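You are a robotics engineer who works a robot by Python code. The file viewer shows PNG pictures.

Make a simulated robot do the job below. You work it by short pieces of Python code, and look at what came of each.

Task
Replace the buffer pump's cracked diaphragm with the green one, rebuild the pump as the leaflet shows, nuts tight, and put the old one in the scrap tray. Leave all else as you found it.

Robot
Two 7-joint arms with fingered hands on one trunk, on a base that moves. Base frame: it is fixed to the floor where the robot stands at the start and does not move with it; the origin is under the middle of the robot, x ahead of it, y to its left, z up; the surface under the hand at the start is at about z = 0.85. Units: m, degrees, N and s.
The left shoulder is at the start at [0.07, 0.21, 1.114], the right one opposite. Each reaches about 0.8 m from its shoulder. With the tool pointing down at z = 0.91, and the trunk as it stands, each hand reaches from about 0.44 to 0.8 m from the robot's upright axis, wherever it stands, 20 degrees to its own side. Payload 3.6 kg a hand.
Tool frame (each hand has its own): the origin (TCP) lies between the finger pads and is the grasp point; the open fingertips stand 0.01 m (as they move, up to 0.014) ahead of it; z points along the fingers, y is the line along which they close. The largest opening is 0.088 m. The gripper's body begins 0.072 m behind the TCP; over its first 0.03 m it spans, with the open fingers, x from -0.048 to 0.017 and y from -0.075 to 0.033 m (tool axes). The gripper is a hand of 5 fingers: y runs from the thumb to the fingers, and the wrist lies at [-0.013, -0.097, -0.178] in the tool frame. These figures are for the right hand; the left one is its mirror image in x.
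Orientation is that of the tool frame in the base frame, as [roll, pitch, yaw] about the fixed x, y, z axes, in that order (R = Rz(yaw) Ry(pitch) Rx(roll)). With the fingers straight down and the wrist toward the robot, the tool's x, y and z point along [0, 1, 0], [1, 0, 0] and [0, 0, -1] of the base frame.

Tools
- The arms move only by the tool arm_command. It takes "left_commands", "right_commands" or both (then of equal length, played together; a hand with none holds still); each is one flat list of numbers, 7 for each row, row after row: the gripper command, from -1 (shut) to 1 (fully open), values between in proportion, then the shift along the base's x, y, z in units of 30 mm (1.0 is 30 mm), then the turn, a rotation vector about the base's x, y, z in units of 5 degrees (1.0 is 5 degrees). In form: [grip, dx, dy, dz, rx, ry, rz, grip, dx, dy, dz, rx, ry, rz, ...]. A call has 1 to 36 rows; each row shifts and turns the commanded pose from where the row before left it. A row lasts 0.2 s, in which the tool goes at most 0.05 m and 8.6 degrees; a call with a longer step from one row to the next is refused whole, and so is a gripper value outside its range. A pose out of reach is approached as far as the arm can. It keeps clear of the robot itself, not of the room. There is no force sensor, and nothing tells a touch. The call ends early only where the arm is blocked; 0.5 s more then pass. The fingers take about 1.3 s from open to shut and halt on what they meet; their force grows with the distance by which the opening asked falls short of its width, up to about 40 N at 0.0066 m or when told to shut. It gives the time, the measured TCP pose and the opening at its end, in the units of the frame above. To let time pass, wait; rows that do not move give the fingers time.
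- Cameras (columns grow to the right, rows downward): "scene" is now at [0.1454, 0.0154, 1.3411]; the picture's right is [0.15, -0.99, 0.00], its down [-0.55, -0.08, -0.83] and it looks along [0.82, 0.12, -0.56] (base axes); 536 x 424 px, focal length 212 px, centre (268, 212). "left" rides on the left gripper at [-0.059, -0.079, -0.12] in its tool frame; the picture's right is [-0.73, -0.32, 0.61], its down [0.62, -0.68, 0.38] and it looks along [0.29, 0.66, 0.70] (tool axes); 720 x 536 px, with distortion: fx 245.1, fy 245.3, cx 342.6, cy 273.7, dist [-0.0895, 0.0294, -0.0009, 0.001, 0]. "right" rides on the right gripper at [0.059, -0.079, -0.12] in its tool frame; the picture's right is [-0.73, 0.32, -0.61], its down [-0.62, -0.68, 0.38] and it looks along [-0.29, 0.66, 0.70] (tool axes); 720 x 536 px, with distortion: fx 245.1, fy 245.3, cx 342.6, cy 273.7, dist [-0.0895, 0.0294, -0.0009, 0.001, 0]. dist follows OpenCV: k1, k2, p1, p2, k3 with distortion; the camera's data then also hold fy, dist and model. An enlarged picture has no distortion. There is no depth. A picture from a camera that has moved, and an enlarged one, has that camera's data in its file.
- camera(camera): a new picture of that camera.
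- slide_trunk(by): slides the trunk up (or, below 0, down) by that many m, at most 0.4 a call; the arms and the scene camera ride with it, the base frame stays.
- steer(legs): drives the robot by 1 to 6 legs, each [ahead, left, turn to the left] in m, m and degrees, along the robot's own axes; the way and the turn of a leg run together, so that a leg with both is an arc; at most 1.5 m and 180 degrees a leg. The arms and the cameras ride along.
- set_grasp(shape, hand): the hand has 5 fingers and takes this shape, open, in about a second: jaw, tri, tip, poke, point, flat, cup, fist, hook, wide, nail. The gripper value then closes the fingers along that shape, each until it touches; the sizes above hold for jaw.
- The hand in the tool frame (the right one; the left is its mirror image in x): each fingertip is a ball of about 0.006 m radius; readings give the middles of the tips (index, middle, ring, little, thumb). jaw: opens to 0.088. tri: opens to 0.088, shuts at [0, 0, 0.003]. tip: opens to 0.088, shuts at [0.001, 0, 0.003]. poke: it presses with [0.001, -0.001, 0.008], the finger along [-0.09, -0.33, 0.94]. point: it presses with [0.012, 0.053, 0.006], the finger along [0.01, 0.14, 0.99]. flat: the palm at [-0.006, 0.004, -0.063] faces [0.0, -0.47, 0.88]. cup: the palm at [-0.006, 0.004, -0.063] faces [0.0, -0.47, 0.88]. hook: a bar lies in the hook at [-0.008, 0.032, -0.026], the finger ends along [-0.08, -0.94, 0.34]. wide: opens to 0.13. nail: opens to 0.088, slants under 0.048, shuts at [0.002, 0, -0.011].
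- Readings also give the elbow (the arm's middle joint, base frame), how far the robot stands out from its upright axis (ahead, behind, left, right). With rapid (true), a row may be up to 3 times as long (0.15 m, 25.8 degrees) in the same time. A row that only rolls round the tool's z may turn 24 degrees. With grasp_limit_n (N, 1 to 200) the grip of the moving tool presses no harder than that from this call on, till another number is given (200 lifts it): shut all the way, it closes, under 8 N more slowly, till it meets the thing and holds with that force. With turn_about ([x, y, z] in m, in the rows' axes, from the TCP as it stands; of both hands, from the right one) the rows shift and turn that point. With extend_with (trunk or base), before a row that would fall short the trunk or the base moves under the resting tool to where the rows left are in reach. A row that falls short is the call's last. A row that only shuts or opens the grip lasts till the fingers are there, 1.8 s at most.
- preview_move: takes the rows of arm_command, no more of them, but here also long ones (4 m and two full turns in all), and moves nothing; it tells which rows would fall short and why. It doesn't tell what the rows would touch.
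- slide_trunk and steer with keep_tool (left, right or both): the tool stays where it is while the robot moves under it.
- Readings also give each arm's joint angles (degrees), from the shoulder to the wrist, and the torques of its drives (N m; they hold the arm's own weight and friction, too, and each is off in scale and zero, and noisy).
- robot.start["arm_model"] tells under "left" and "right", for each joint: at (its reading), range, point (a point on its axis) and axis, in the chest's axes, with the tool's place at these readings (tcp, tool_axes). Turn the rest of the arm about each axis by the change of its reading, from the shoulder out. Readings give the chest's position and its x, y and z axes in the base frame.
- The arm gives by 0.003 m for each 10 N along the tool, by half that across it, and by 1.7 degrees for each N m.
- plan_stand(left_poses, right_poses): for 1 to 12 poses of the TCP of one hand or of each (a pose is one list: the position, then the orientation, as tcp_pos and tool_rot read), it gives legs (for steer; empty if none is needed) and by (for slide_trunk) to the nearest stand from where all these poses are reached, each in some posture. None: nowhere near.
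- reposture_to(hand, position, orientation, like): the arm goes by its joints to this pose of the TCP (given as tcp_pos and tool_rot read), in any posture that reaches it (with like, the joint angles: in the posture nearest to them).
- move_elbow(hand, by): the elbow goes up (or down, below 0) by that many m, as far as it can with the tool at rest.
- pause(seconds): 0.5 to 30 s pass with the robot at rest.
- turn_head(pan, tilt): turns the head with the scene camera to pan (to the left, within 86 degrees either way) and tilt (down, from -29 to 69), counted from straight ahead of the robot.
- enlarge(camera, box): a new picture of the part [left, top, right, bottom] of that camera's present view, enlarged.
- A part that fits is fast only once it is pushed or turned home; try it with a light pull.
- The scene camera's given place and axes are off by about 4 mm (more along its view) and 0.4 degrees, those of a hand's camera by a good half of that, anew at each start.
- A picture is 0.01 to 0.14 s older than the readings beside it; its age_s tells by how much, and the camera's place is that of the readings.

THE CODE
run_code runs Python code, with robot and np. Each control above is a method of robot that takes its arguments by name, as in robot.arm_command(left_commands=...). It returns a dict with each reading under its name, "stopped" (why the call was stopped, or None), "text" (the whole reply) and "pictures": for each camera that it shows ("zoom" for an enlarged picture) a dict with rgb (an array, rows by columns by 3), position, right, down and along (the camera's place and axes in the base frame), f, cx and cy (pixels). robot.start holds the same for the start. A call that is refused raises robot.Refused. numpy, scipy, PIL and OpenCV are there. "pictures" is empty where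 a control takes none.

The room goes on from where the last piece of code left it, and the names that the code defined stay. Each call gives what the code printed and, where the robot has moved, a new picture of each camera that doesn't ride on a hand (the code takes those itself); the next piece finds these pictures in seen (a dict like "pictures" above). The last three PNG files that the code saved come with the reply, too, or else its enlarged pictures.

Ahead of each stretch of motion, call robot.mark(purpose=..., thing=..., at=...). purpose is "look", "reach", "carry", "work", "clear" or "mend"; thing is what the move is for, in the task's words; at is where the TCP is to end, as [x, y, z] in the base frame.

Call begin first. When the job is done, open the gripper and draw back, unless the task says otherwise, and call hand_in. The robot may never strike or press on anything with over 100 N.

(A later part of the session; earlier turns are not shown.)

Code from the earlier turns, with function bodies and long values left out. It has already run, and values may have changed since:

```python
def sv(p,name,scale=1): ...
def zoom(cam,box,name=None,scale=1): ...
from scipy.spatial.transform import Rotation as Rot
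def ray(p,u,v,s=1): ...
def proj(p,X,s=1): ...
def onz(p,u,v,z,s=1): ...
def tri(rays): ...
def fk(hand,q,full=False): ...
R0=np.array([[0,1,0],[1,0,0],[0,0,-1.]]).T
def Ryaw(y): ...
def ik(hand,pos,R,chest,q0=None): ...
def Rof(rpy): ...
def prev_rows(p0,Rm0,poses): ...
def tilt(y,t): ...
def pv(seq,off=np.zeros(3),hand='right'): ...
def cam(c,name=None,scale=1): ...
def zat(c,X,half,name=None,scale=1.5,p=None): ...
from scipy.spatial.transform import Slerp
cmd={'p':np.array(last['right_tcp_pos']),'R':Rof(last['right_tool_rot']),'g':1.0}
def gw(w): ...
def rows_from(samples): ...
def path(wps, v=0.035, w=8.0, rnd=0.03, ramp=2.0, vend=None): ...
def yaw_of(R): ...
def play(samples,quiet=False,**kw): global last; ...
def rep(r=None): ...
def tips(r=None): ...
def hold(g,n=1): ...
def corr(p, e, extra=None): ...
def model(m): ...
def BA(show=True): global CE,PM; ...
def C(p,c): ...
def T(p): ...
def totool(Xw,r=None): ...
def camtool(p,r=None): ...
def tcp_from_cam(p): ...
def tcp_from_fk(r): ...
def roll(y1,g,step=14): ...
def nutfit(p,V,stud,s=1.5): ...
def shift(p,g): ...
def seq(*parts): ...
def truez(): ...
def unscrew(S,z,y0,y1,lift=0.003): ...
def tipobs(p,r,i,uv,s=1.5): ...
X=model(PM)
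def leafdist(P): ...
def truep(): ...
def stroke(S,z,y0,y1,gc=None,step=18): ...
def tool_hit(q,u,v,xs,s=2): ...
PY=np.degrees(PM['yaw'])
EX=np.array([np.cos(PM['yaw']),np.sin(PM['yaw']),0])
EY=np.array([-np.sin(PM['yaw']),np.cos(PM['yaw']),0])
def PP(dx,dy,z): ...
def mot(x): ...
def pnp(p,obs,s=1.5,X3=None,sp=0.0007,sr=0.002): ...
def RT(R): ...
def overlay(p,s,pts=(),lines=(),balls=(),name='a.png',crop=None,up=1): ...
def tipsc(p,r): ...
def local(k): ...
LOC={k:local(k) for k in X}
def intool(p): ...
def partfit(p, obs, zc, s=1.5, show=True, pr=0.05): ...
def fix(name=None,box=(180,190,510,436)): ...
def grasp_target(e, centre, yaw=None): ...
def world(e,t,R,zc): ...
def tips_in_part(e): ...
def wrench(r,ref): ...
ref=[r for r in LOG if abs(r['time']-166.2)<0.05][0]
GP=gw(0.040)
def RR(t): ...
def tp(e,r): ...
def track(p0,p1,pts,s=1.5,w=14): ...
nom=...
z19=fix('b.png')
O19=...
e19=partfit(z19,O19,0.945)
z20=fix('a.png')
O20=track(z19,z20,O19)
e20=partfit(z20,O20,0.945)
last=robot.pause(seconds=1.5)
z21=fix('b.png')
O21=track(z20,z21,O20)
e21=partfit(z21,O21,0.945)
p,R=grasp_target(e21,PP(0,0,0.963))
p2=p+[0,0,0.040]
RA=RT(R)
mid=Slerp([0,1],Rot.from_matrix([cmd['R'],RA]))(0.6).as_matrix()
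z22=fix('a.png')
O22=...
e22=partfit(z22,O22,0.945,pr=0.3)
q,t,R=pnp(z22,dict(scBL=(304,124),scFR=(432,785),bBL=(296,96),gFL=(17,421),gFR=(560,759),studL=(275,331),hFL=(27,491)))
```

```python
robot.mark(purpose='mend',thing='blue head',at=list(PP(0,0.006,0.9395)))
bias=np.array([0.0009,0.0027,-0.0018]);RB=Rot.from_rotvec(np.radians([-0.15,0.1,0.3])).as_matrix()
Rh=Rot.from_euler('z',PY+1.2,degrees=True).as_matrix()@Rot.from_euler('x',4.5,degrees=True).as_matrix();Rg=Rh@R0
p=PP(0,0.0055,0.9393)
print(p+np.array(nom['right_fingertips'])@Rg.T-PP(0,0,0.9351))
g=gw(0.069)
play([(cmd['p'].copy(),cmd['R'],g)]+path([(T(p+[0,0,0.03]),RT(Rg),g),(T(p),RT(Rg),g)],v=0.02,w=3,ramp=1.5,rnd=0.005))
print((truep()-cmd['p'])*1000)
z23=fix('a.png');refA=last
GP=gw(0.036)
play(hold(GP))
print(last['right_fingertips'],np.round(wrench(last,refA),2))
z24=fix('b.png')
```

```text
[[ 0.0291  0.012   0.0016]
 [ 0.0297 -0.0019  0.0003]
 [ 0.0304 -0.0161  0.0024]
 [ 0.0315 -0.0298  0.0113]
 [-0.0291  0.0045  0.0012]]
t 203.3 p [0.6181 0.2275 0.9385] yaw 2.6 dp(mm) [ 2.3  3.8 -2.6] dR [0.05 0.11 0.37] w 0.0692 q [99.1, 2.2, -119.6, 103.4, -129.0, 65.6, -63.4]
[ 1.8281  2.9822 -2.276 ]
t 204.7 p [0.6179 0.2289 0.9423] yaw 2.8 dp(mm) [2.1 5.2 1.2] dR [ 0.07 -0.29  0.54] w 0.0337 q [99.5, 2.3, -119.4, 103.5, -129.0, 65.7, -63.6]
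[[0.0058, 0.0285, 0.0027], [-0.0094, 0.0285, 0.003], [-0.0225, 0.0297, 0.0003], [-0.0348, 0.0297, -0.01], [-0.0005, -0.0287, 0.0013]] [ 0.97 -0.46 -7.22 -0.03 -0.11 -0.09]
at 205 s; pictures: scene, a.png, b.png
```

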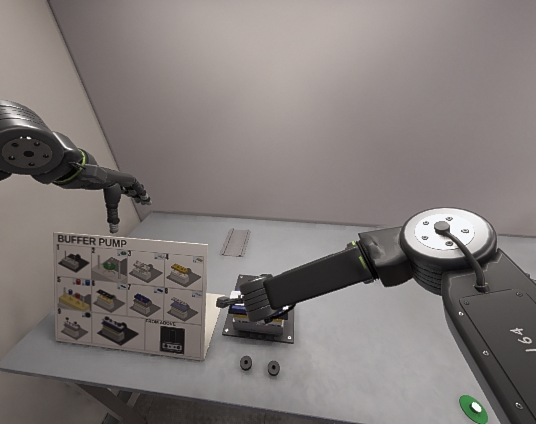

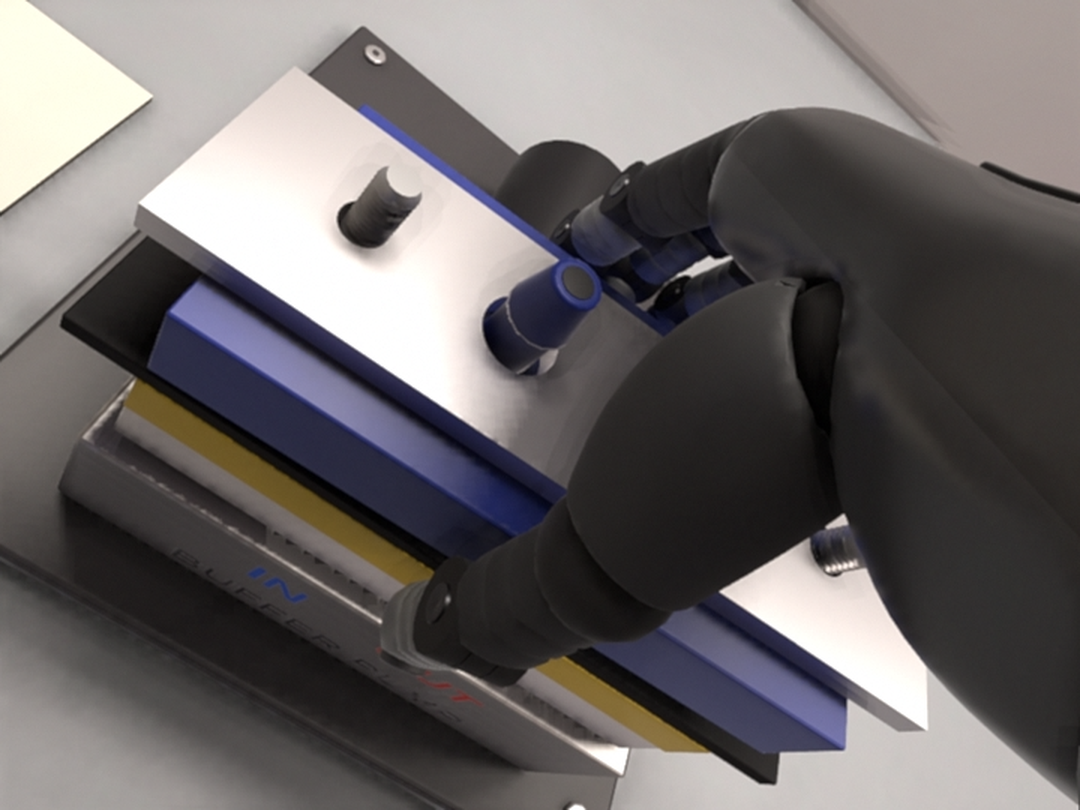

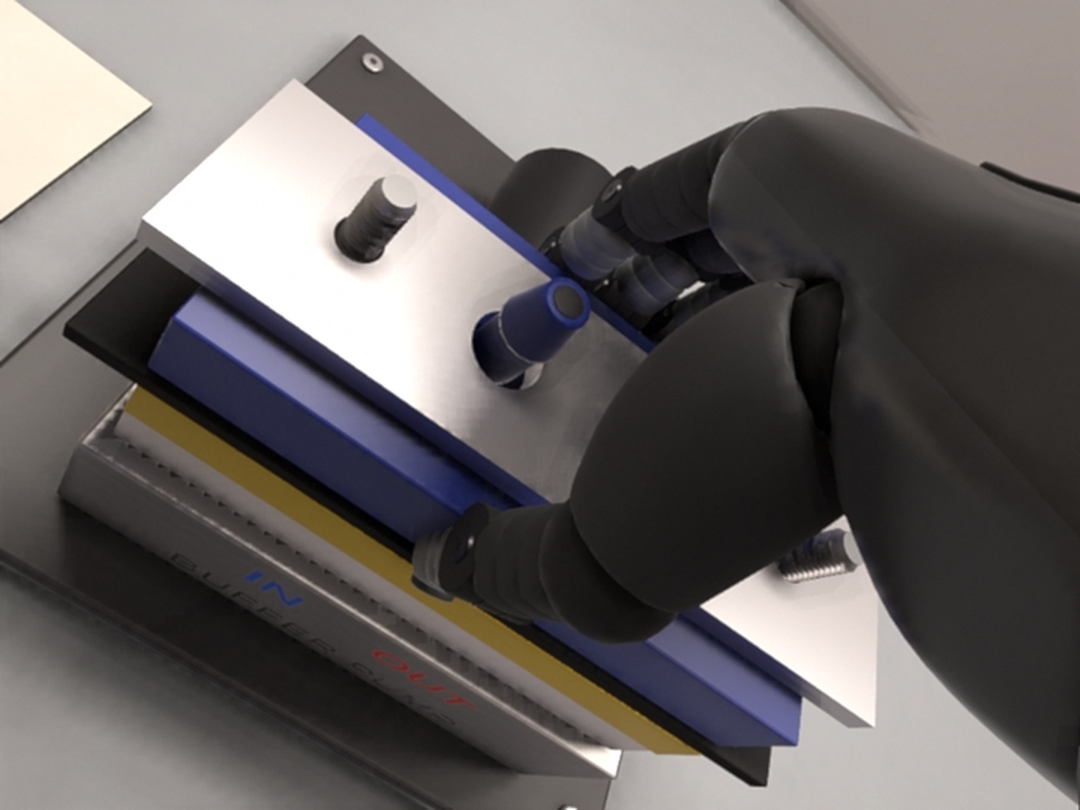

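```python
robot.mark(purpose='clear',thing='blue head',at=list(PP(0,0,0.99)))
g=gw(0.066)
play(hold(g),quiet=True)
bias=np.array([0.0015,0.0030,-0.0020])
play(path([(T(PP(0,0.004,0.965)),RT(Ryaw(PY)),g),(T(PP(0,0,0.995)),RT(Ryaw(PY)),g)],v=0.02,w=3,ramp=1.2,rnd=0.01))
robot.mark(purpose='reach',thing='steel plate',at=list(PP(0,0,0.962)))
last=robot.set_grasp(shape='nail',hand='right');cmd['g']=1.0;print(last['right_fingertips'],last['right_grip_width'])
play(hold(gw(0.048)),grasp_limit_n=10);print(last['right_fingertips'],(truep()-cmd['p'])*1000)
z25=fix('a.png')
zt=zat('left',PP(0,0,0.98),90,'b.png')
zt=zat('right',tips()[[0,4]].mean(0),80,'c.png')
```

```text
t 207.9 p [0.6141 0.2212 0.9954] yaw 1.5 dp(mm) [-1.2  3.3 -1.6] dR [-0.05  0.3   0.47] w 0.0661 q [106.3, 2.4, -115.1, 105.2, -118.5, 71.2, -69.3]
[[0.0003, 0.0488, 0.0021], [-0.0069, -0.0027, -0.0365], [-0.0209, -0.0053, -0.0427], [-0.0309, -0.0087, -0.0473], [-0.0008, -0.0493, 0.0016]] 0.0812
t 210.6 p [0.6163 0.2205 0.9954] yaw 1.5 dp(mm) [ 1.   2.6 -1.6] dR [-0.05  0.3   0.47] w 0.0491 q [106.3, 2.5, -115.0, 105.2, -118.5, 71.2, -69.4]
[[0.0013, 0.0304, -0.0099], [-0.0081, -0.0026, -0.0391], [-0.0206, -0.006, -0.0463], [-0.031, -0.0071, -0.0526], [0.0006, -0.0303, -0.01]] [ 0.3785  2.3969 -1.2012]
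at 211 s; pictures: scene, a.png, b.png, c.png
```

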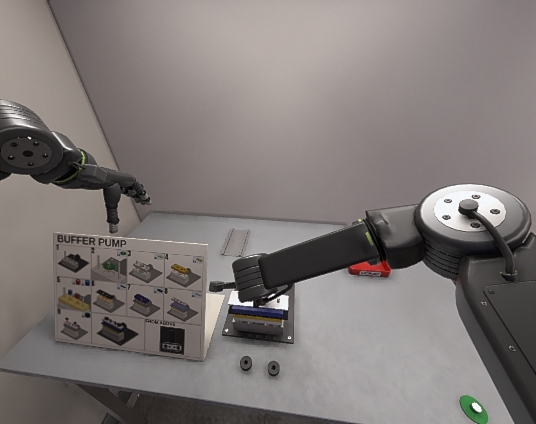

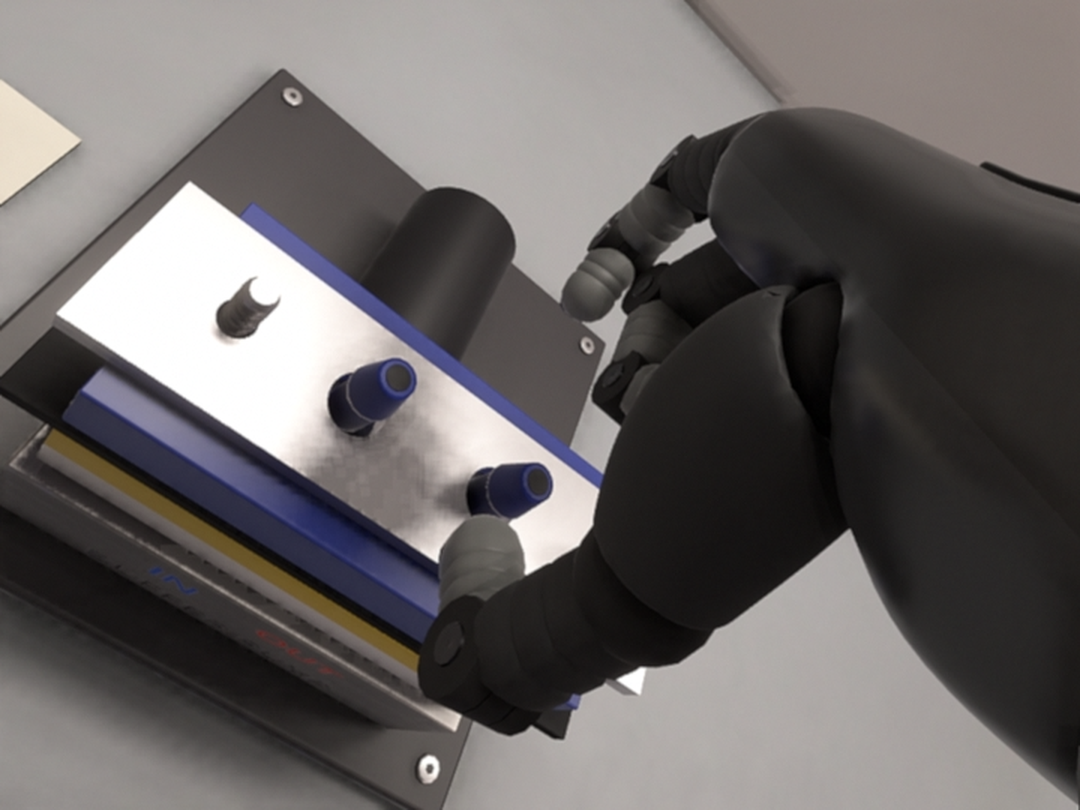

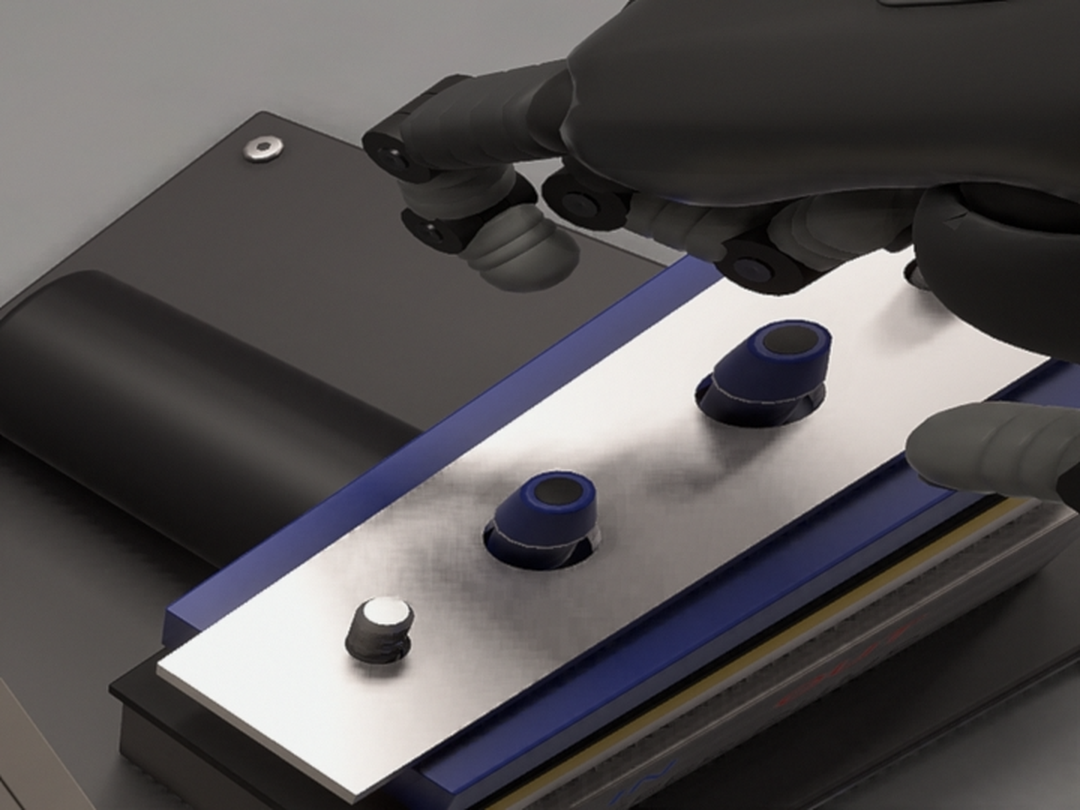

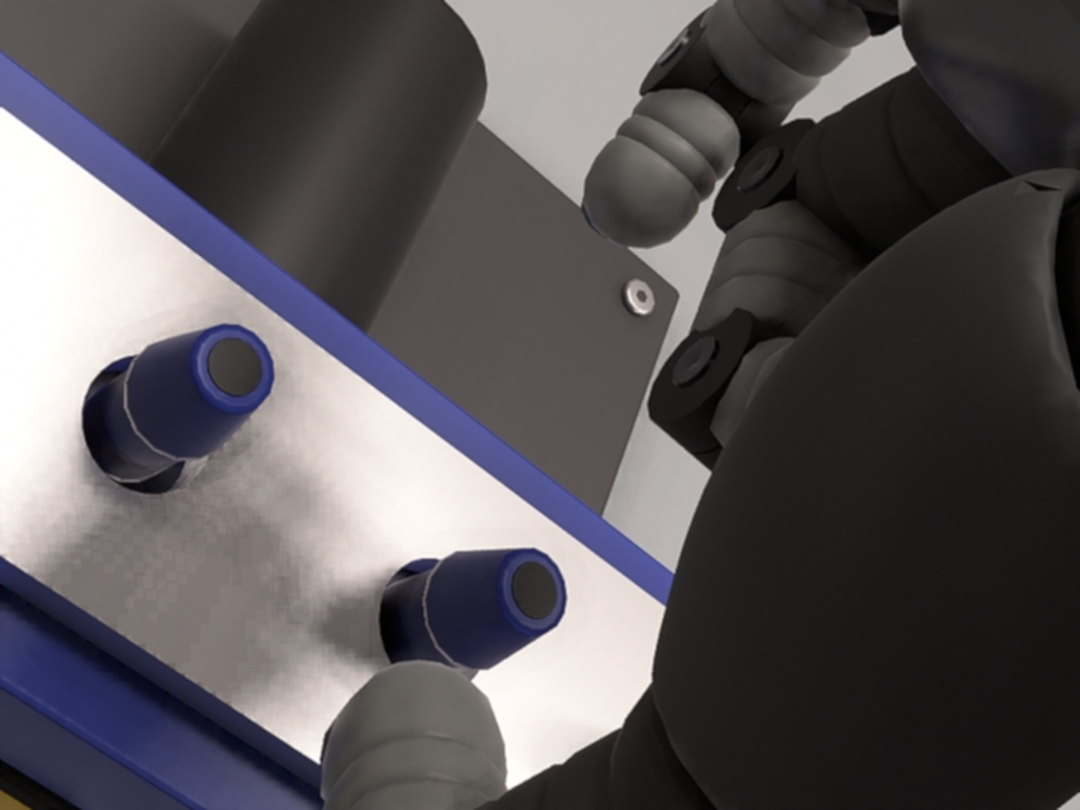

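```python
zl=zat('left',PP(0,0,0.98),90)
q,t,R=pnp(z25,dict(scBL=(292,96),scFR=(429,768),scBR=(586,345),bBL=(283,69),studL=(265,292)))
ql=C(zl,'left')
print('left cam check',proj(ql,np.array([X['studL'],X['scBR']]),1.5),(387,611),(263,147))
for n,a,b in (('midDIP',(614,378),(751,270)),('midPIP',(643,288),(580,204)),('idxDIP',(603,238),(431,233)),('idxPIP',(669,163),(391,157))):
    P,e=tri([ray(q,*a,1.5),ray(ql,*b,1.5)]);print(n,(P-t)@R*1000,e)
O25=dict(stBL=(190,181),stFL=(55,314),blFL=(78,391),blBL=(251,203),barbL=(397,378),barbR=(537,484),blbFL=(62,417),stFR=(640,694))
e25=partfit(z25,O25,0.945,pr=0.3);world(e25,t,R,0.945)
print(np.round(np.array(last['right_fingertips'])*1000,1))
```

```text
pnp rms px 0.7 corr [ 0.1902  0.4564  0.8668 -0.7191 -0.6534 -0.9369] tcp [0.6152 0.2205 0.9961] -cmd [-0.0919  2.6733 -0.9409] rot [-0.1728  0.1217  0.3495]
left cam check [[377.6829 607.9374]
 [259.2362 144.5989]] (387, 611) (263, 147)
midDIP [ -1.5502   2.642  -26.3298] [np.float64(0.3), np.float64(0.3)]
midPIP [ -2.3066  26.768  -25.2776] [np.float64(0.1), np.float64(0.1)]
idxDIP [  5.1096  41.4781 -15.092 ] [np.float64(0.3), np.float64(0.3)]
idxPIP [  8.0799  48.8505 -35.7381] [np.float64(0.2), np.float64(0.2)]
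in hand mm [  2.1058   0.6215 -50.2073] deg [-0.7311 -1.5983  0.3175] rms 1.0739803662371632
part off mm [0.4868 0.3141 0.8508] deg [-0.7526 -1.5763  0.3675]
[[  1.3  30.4  -9.9]
 [ -8.1  -2.6 -39.1]
 [-20.6  -6.  -46.3]
 [-31.   -7.1 -52.6]
 [  0.6 -30.3 -10. ]]
at 211 s; pictures: 363_zoom.png
```

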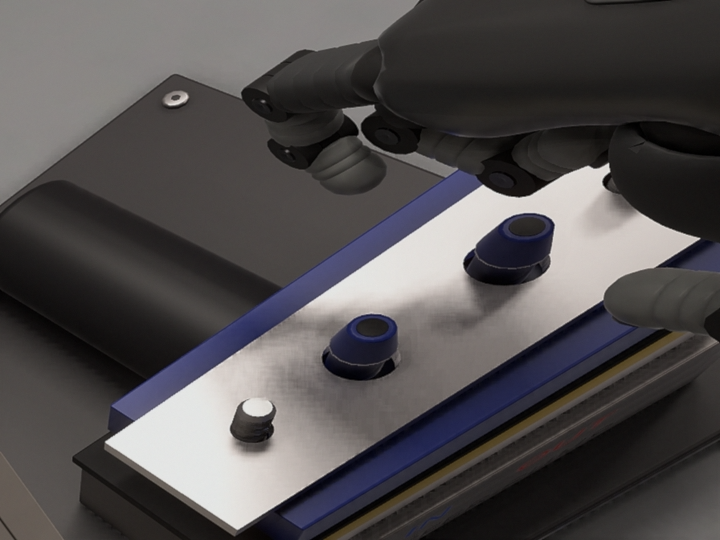

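```python
bias=np.array([0.0002,0.0027,-0.0011]);RB=Rot.from_rotvec(np.radians([-0.15,0.15,0.35])).as_matrix();RP=RT(Ryaw(PY))
play(path([(T(PP(0.0003,-0.001,0.9505)),RP,gw(0.048))],v=0.014,ramp=1.6))
print(last['right_fingertips'],(truep()-cmd['p'])*1000,np.round(wrench(last,ref),2))
z26=fix('a.png')
GN=gw(0.022)
play(hold(GN),grasp_limit_n=12)
print(last['right_fingertips'],(truep()-cmd['p'])*1000,np.round(wrench(last,ref),2))
z27=fix('b.png')
zt=zat('left',PP(0,0,0.96),80,'c.png')
```

```text
t 212.1 p [0.617  0.2203 0.9533] yaw 1.5 dp(mm) [0.  3.1 1.7] dR [-0.25  0.15  0.52] w 0.0491 q [101.4, 0.7, -118.8, 102.5, -123.8, 69.4, -66.8]
[[0.0013, 0.0304, -0.0099], [-0.0081, -0.0026, -0.0391], [-0.0208, -0.0059, -0.0479], [-0.031, -0.0071, -0.0526], [0.001, -0.0302, -0.011]] [0.327  2.8041 1.9712] [-1.45  0.78 -7.64  0.07  0.03 -0.1 ]
t 213.5 p [0.618  0.2206 0.9508] yaw 1.4 dp(mm) [ 1.   3.4 -0.8] dR [-0.05  0.25  0.42] w 0.0346 q [101.2, 0.7, -118.9, 102.5, -124.0, 69.3, -66.6]
[[0.0009, 0.023, -0.0113], [-0.0081, -0.0031, -0.0461], [-0.0206, -0.0062, -0.052], [-0.0295, -0.0074, -0.0556], [0.0009, -0.0244, -0.0108]] [ 0.7173  2.6868 -0.489 ] [-1.18 -0.43 -3.38  0.09 -0.04 -0.04]
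at 214 s; pictures: scene, a.png, b.png, c.png
```

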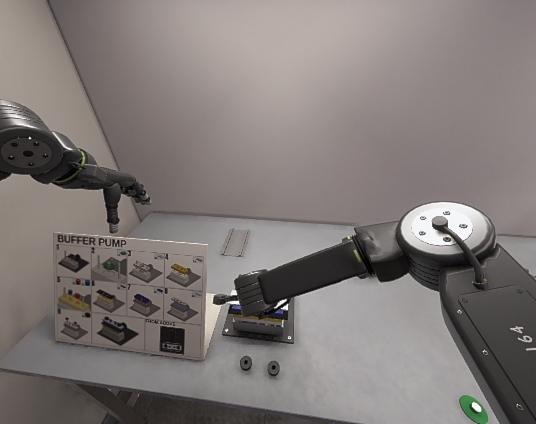

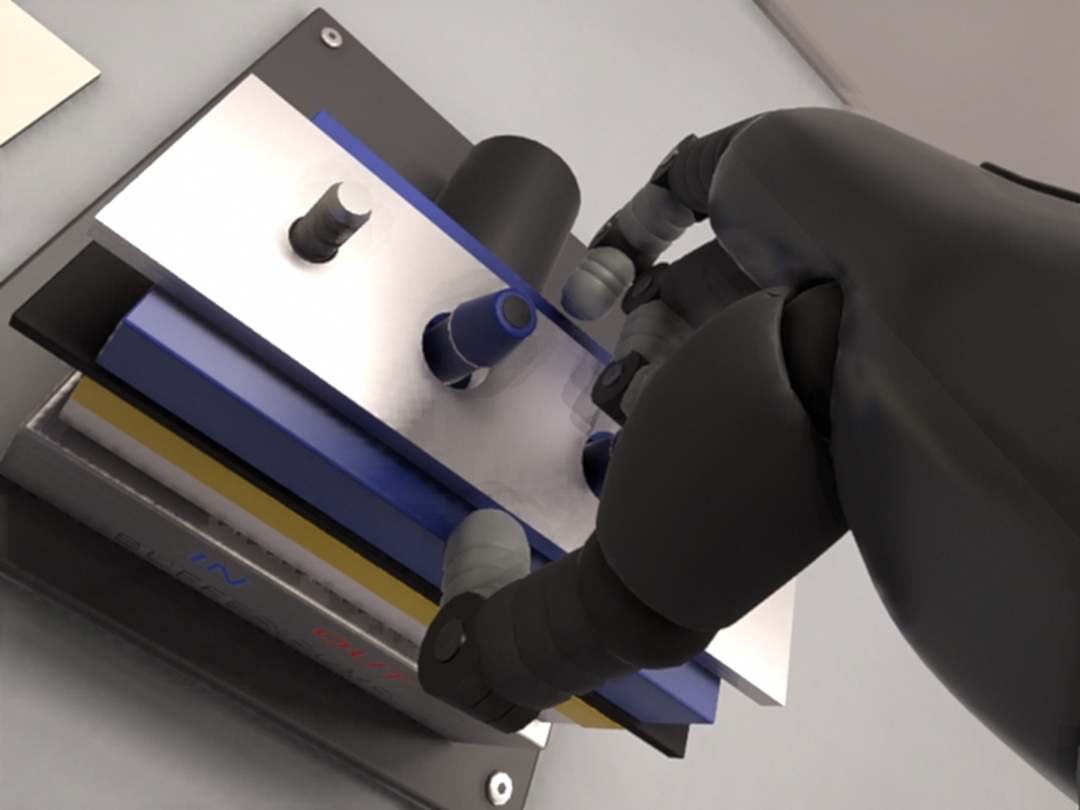

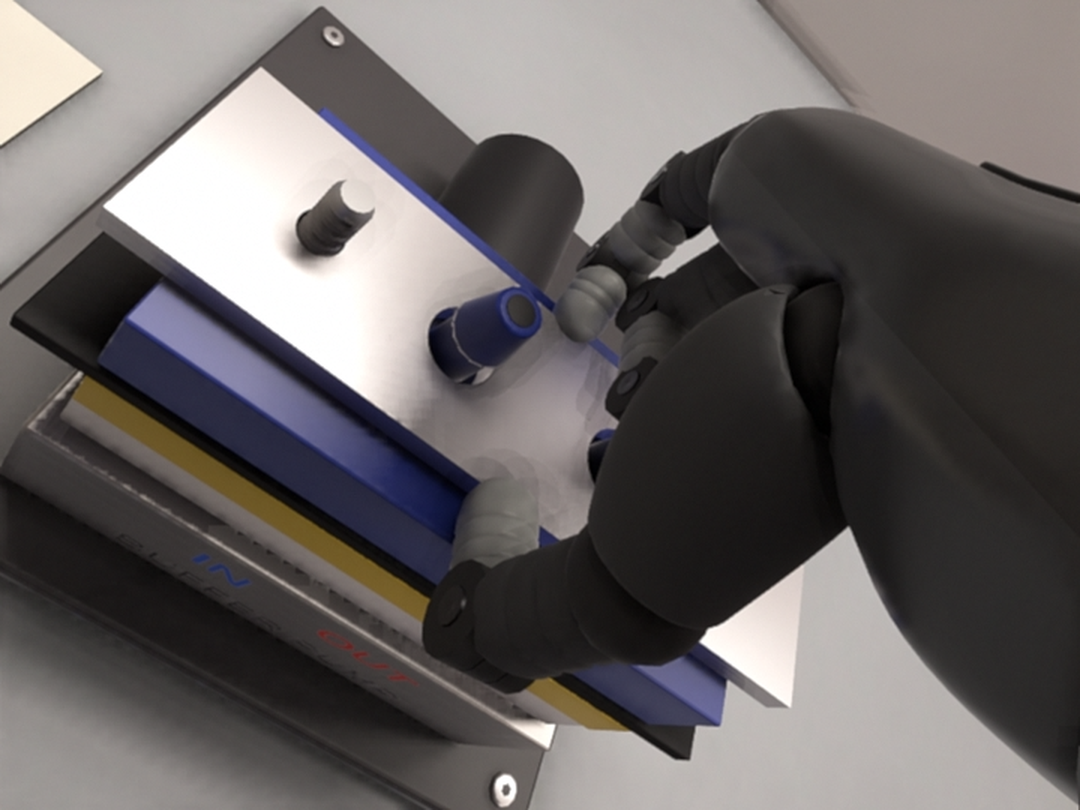

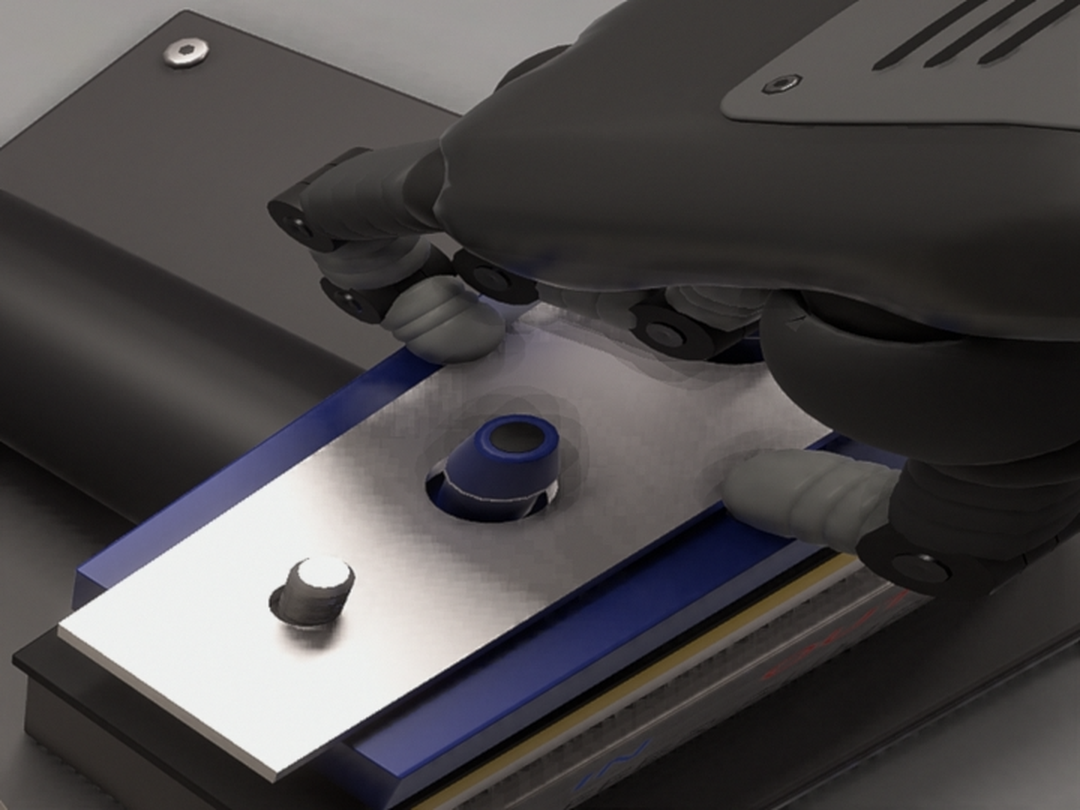

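```python
robot.mark(purpose='carry',thing='steel plate',at=[0.615,0.025,0.85])
play(path([(cmd['p']+[0,0,0.012],cmd['R'],GN)],v=0.006,ramp=0.8))
print(last['right_fingertips'],(truep()-cmd['p'])*1000,np.round(wrench(last,ref),2))
z28=fix('a.png')
zt=zat('left',PP(0,0,0.97),80,'b.png')
zt=zat('scene',PP(0,0,0.96),40,'c.png',2)
```

```text
t 214.8 p [0.6175 0.2202 0.9606] yaw 1.5 dp(mm) [ 0.5  3.  -3. ] dR [-0.06  0.45  0.52] w 0.0334 q [102.5, 1.3, -118.0, 103.5, -122.8, 69.8, -67.2]
[[0.0012, 0.0229, -0.0106], [-0.0084, -0.0013, -0.0485], [-0.0206, -0.003, -0.0549], [-0.0301, -0.0051, -0.0594], [0.0024, -0.0235, -0.0112]] [ 0.4524  2.3303 -2.1329] [-1.07 -1.26  2.16  0.05 -0.06 -0.07]
at 215 s; pictures: scene, a.png, b.png, c.png
```

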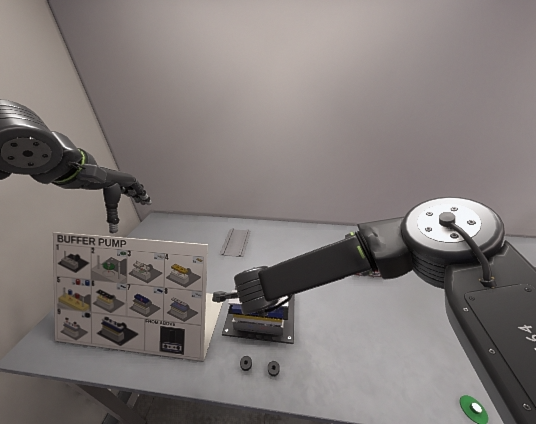

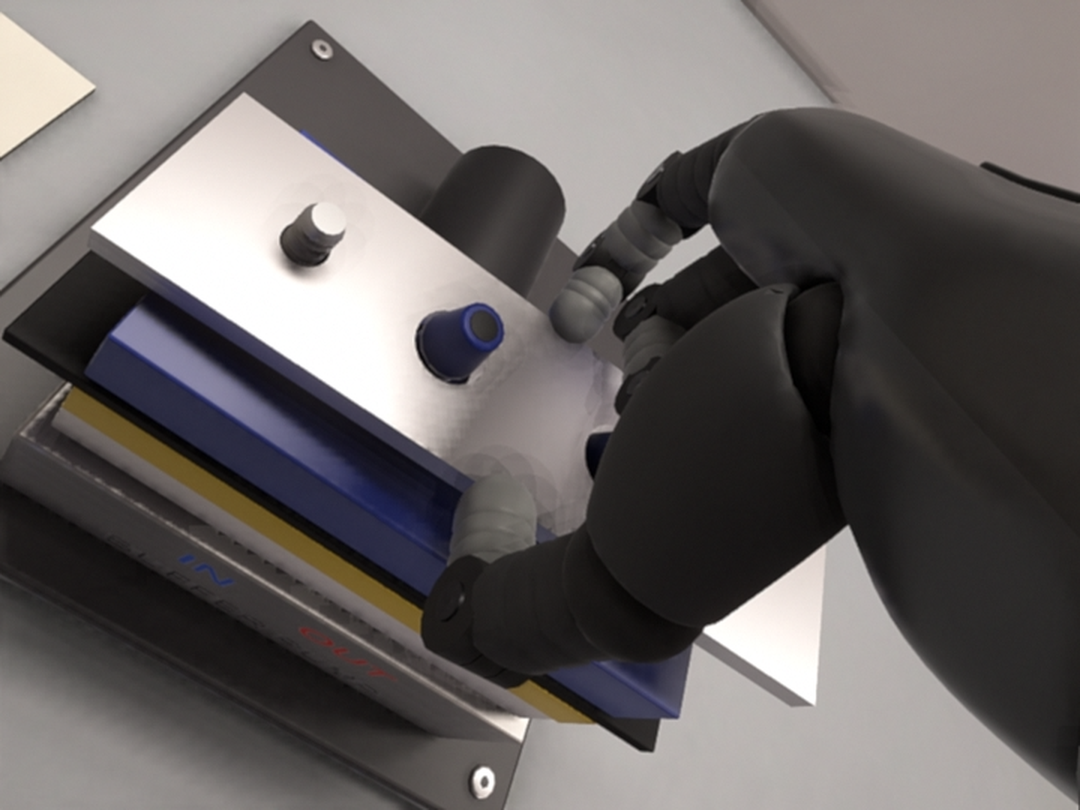

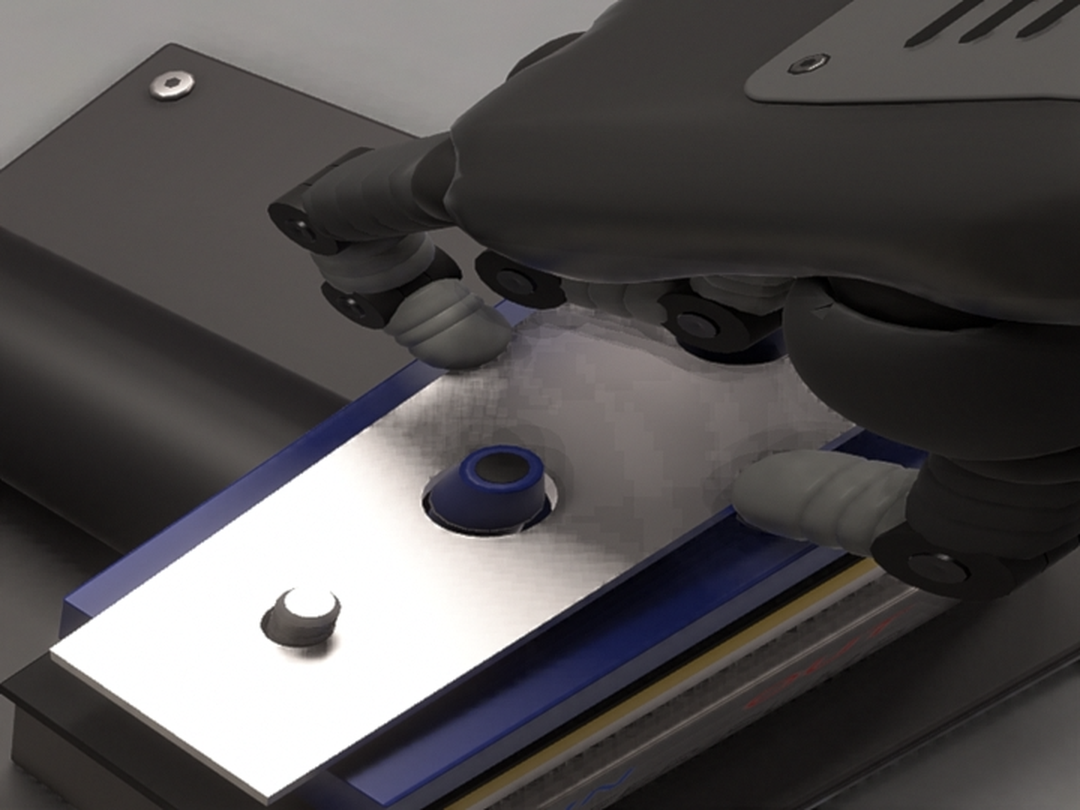

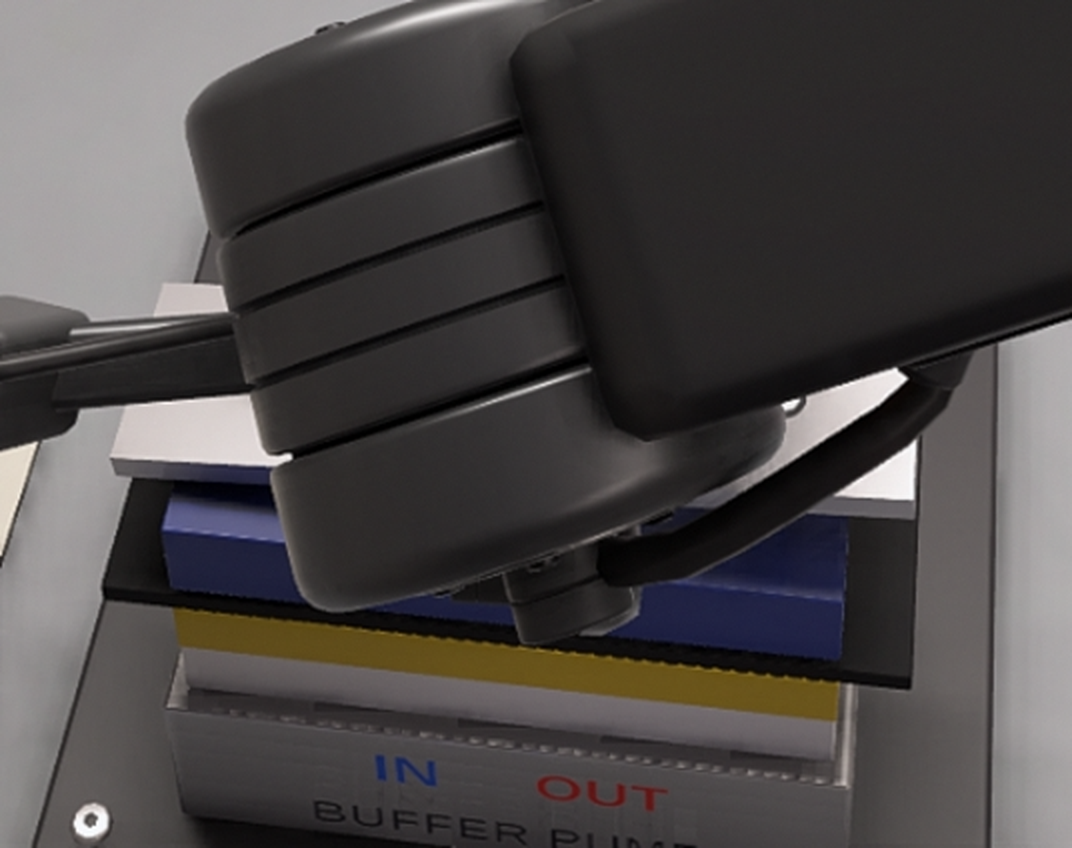

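```python
LOC['stbFL']=LOC['stFL']-[0,0,0.0057];LOC['stbFR']=LOC['stFR']-[0,0,0.0057];LOC['holeL']=np.array([0,PM['sy'],PM['stz']]);LOC['holeR']=np.array([0,-PM['sy'],PM['stz']])
ZS=0.9582
O28=dict(stBL=(244,93),stFL=(91,226),stFR=(816,703),stbFL=(89,246),stbFR=(790,705))
e28=partfit(z28,O28,ZS,pr=0.1)
q,t,R=pnp(z28,dict(scBL=(322,49),scFR=(482,781),bBL=(311,19),studL=(328,219)));world(e28,t,R,ZS)
last=robot.pause(seconds=1.5);rep();print(last['right_fingertips'],np.round(wrench(last,ref),2))
z29=fix('a.png');O29=track(z28,z29,O28);print(O29);e29=partfit(z29,O29,ZS,pr=0.1);world(e29,t,R,ZS)
```

```text
in hand mm [0.5303 0.9946 5.5051] deg [-5.8046  0.7511 -0.3689] rms 0.9891242541867677
pnp rms px 0.6 corr [ 0.1185 -0.0582  0.7495 -1.3957 -0.2645  0.2732] tcp [0.6168 0.2197 0.9623] -cmd [-0.1069  2.5536 -1.292 ] rot [-0.2147  0.226   0.3926]
part off mm [ 0.5268 -0.1382  9.6113] deg [-5.8682  0.826  -0.3228]
t 216.3 p [0.6172 0.2203 0.9603] yaw 1.5 dp(mm) [ 0.2  3.1 -3.3] dR [-0.06  0.45  0.52] w 0.0334 q [102.5, 1.3, -118.0, 103.5, -122.8, 69.8, -67.1]
[[0.0012, 0.0229, -0.0106], [-0.0084, -0.0013, -0.0485], [-0.0206, -0.003, -0.0549], [-0.03, -0.0047, -0.0591], [0.0024, -0.0235, -0.0112]] [-0.57 -1.92  2.83  0.05  0.03 -0.05]
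{'stBL': (248.5, 90.8), 'stFL': (95.7, 221.4), 'stFR': (815.0, 707.2), 'stbFL': (93.9, 242.0), 'stbFR': (790.2, 709.8)}
in hand mm [0.5324 0.7337 5.6949] deg [-5.611   0.7819 -0.9514] rms 1.0015821027042051
part off mm [ 0.5292 -0.3988  9.8013] deg [-5.675   0.8565 -0.9055]
at 216 s; pictures: scene, a.png
```

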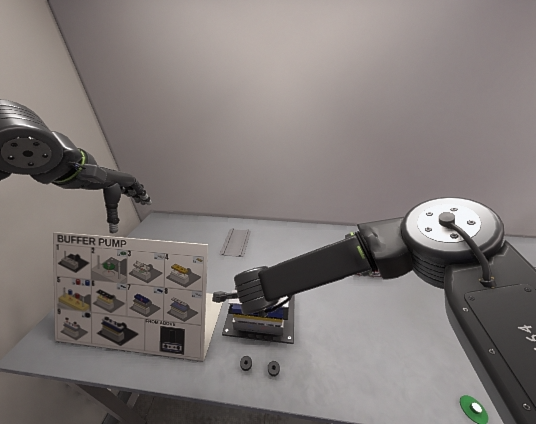

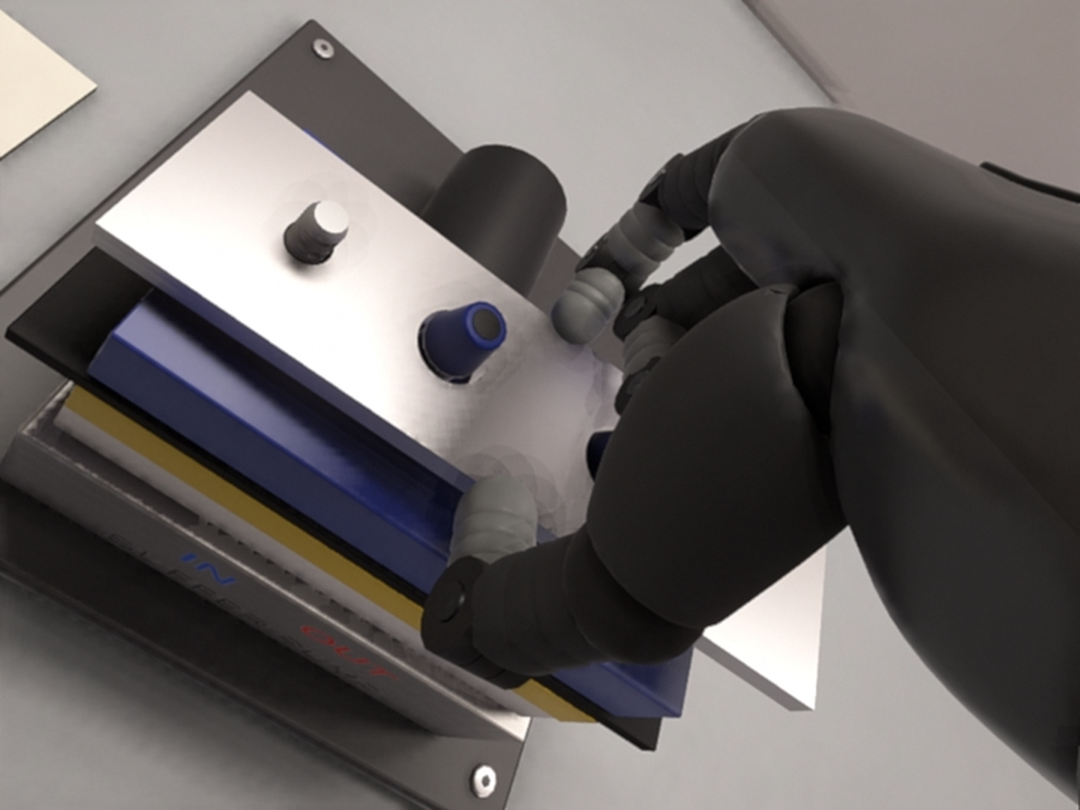

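```python
bias=np.array([0.0,0.0026,-0.0014])
el=e29.copy();el[3]*=0.8;el[4]=0
p,R=grasp_target(el,PP(0,0,ZS+0.016));print(p,T(p)-cmd['p'])
play(path([(T(p),RT(R),GN),(T(p)+[0,0,0.024],RT(R),GN)],v=0.007,w=2.5,ramp=1,rnd=0.002))
print(last['right_fingertips'],(truep()-cmd['p'])*1000,np.round(wrench(last,ref),2))
z30=fix('a.png')
zt=zat('left',PP(0,0,0.99),90,'b.png')
```

```text
[0.6163 0.2205 0.9685] [-0.0006  0.0008  0.0063]
t 218.2 p [0.6173 0.2204 0.9911] yaw 2.3 dp(mm) [ 1.   2.5 -2.8] dR [-0.05  0.39  0.39] w 0.021 q [105.1, 5.4, -115.1, 107.2, -122.2, 67.8, -67.3]
[[0.002, 0.0167, -0.0103], [-0.0089, -0.0033, -0.0397], [-0.0213, -0.0054, -0.0471], [-0.0294, -0.007, -0.053], [0.0018, -0.016, -0.0121]] [ 0.6698  2.0593 -1.8537] [-1.59 -1.46  3.28  0.09  0.05 -0.05]
at 218 s; pictures: scene, a.png, b.png
```

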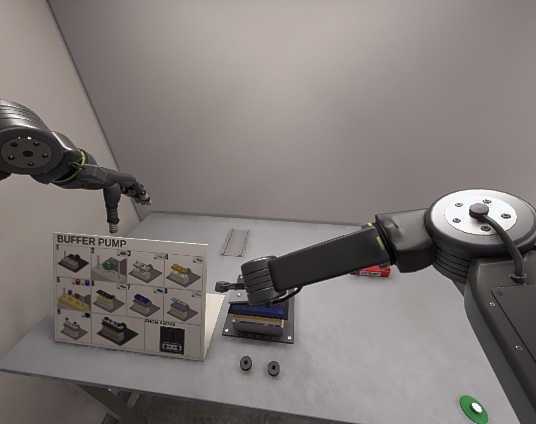

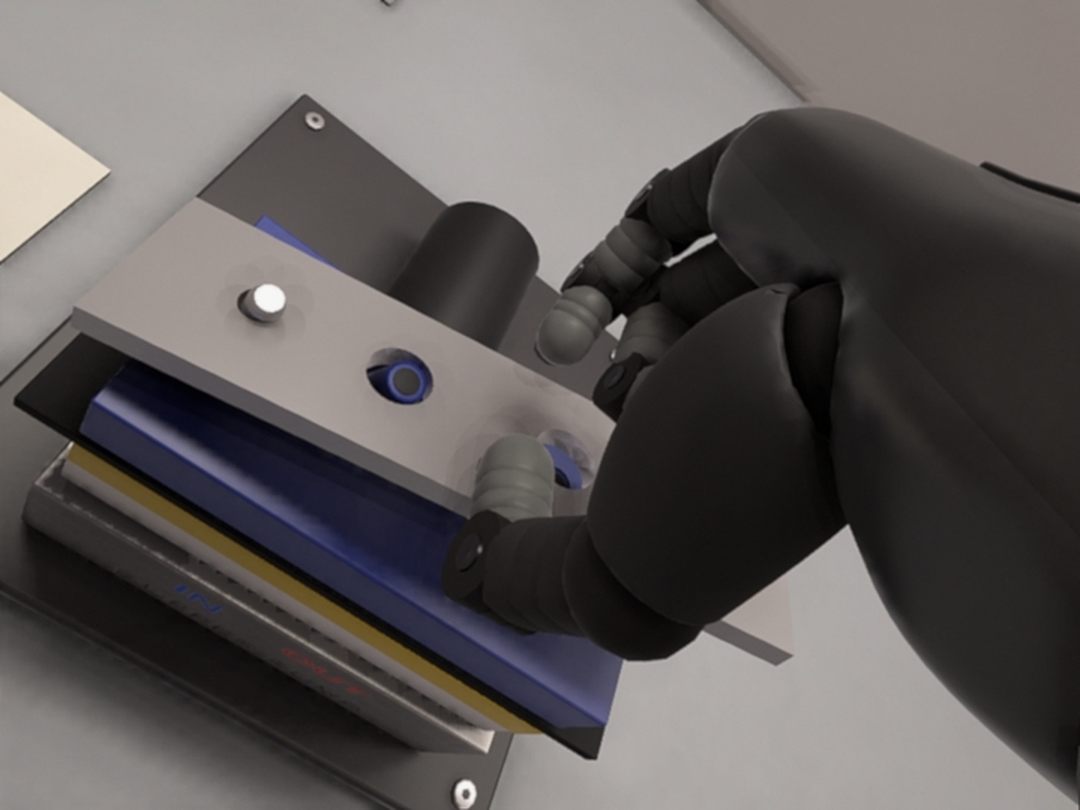

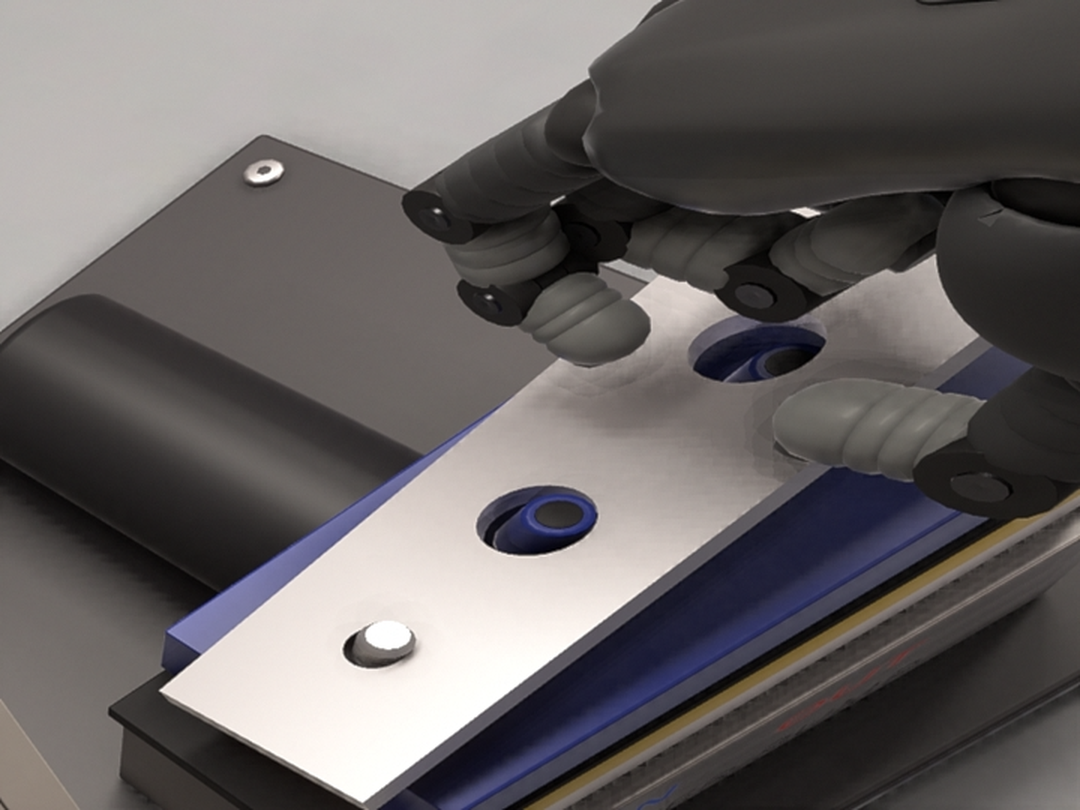

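```python
O30=dict(stBL=(196,196),stFL=(74,307),stFR=(792,654),stbFL=(73,326),stbFR=(776,664),holeL=(260,302))
LOC['bhL']=np.array([0,PM['by'],PM['stz']]);O30['bhL']=(399,376)
e30=partfit(z30,O30,ZS,pr=1)
q,t,R=pnp(z30,dict(scBL=(314,120),scFR=(464,793),bBL=(305,93),studL=(268,298),gFL=(14,401),gFR=(595,758)));world(e30,t,R,ZS)
def partpts(e,t,R,zc,keys):
    Rh=R@R0.T;return {k:np.round(((t+Rh@(e[:3]+Rot.from_rotvec(e[3:]).apply(LOC[k]-[0,0,zc])))-PP(0,0,0))@np.array([EX,EY,[0,0,1]]).T*1000,1) for k in keys}
print(partpts(e30,t,R,ZS,['holeL','holeR','stFL','stBL','stFR','stBR']))
zt=zat('scene',PP(0,0,0.97),40,'a.png',2)
zt=zat('left',PP(0,-0.03,0.985),70,'b.png')
zt=zat('right',PP(0,0.052,0.972),40,'c.png')
```

```text
in hand mm [  4.0659   0.2742 -15.1641] deg [-15.6692  11.5091   1.1466] rms 0.8346235238356179
pnp rms px 1.2 corr [ 1.0749  0.1746  0.1697 -1.1744 -0.2593 -0.2716] tcp [0.6172 0.2205 0.9922] -cmd [ 0.8687  2.5768 -1.6937] rot [-0.2445  0.276   0.3484]
part off mm [ 4.3614  1.1653 18.8663] deg [-11.38    11.4379   2.5365]
{'holeL': array([  1.6,  52.5, 969.8]), 'holeR': array([  8.2, -49. , 989.7]), 'stFL': array([-19.5,  77.2, 968.9]), 'stBL': array([ 19.4,  78.1, 960.9]), 'stFR': array([ -9.6, -74.7, 998.6]), 'stBR': array([ 29.3, -73.7, 990.6])}
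at 218 s; pictures: a.png, b.png, c.png
```

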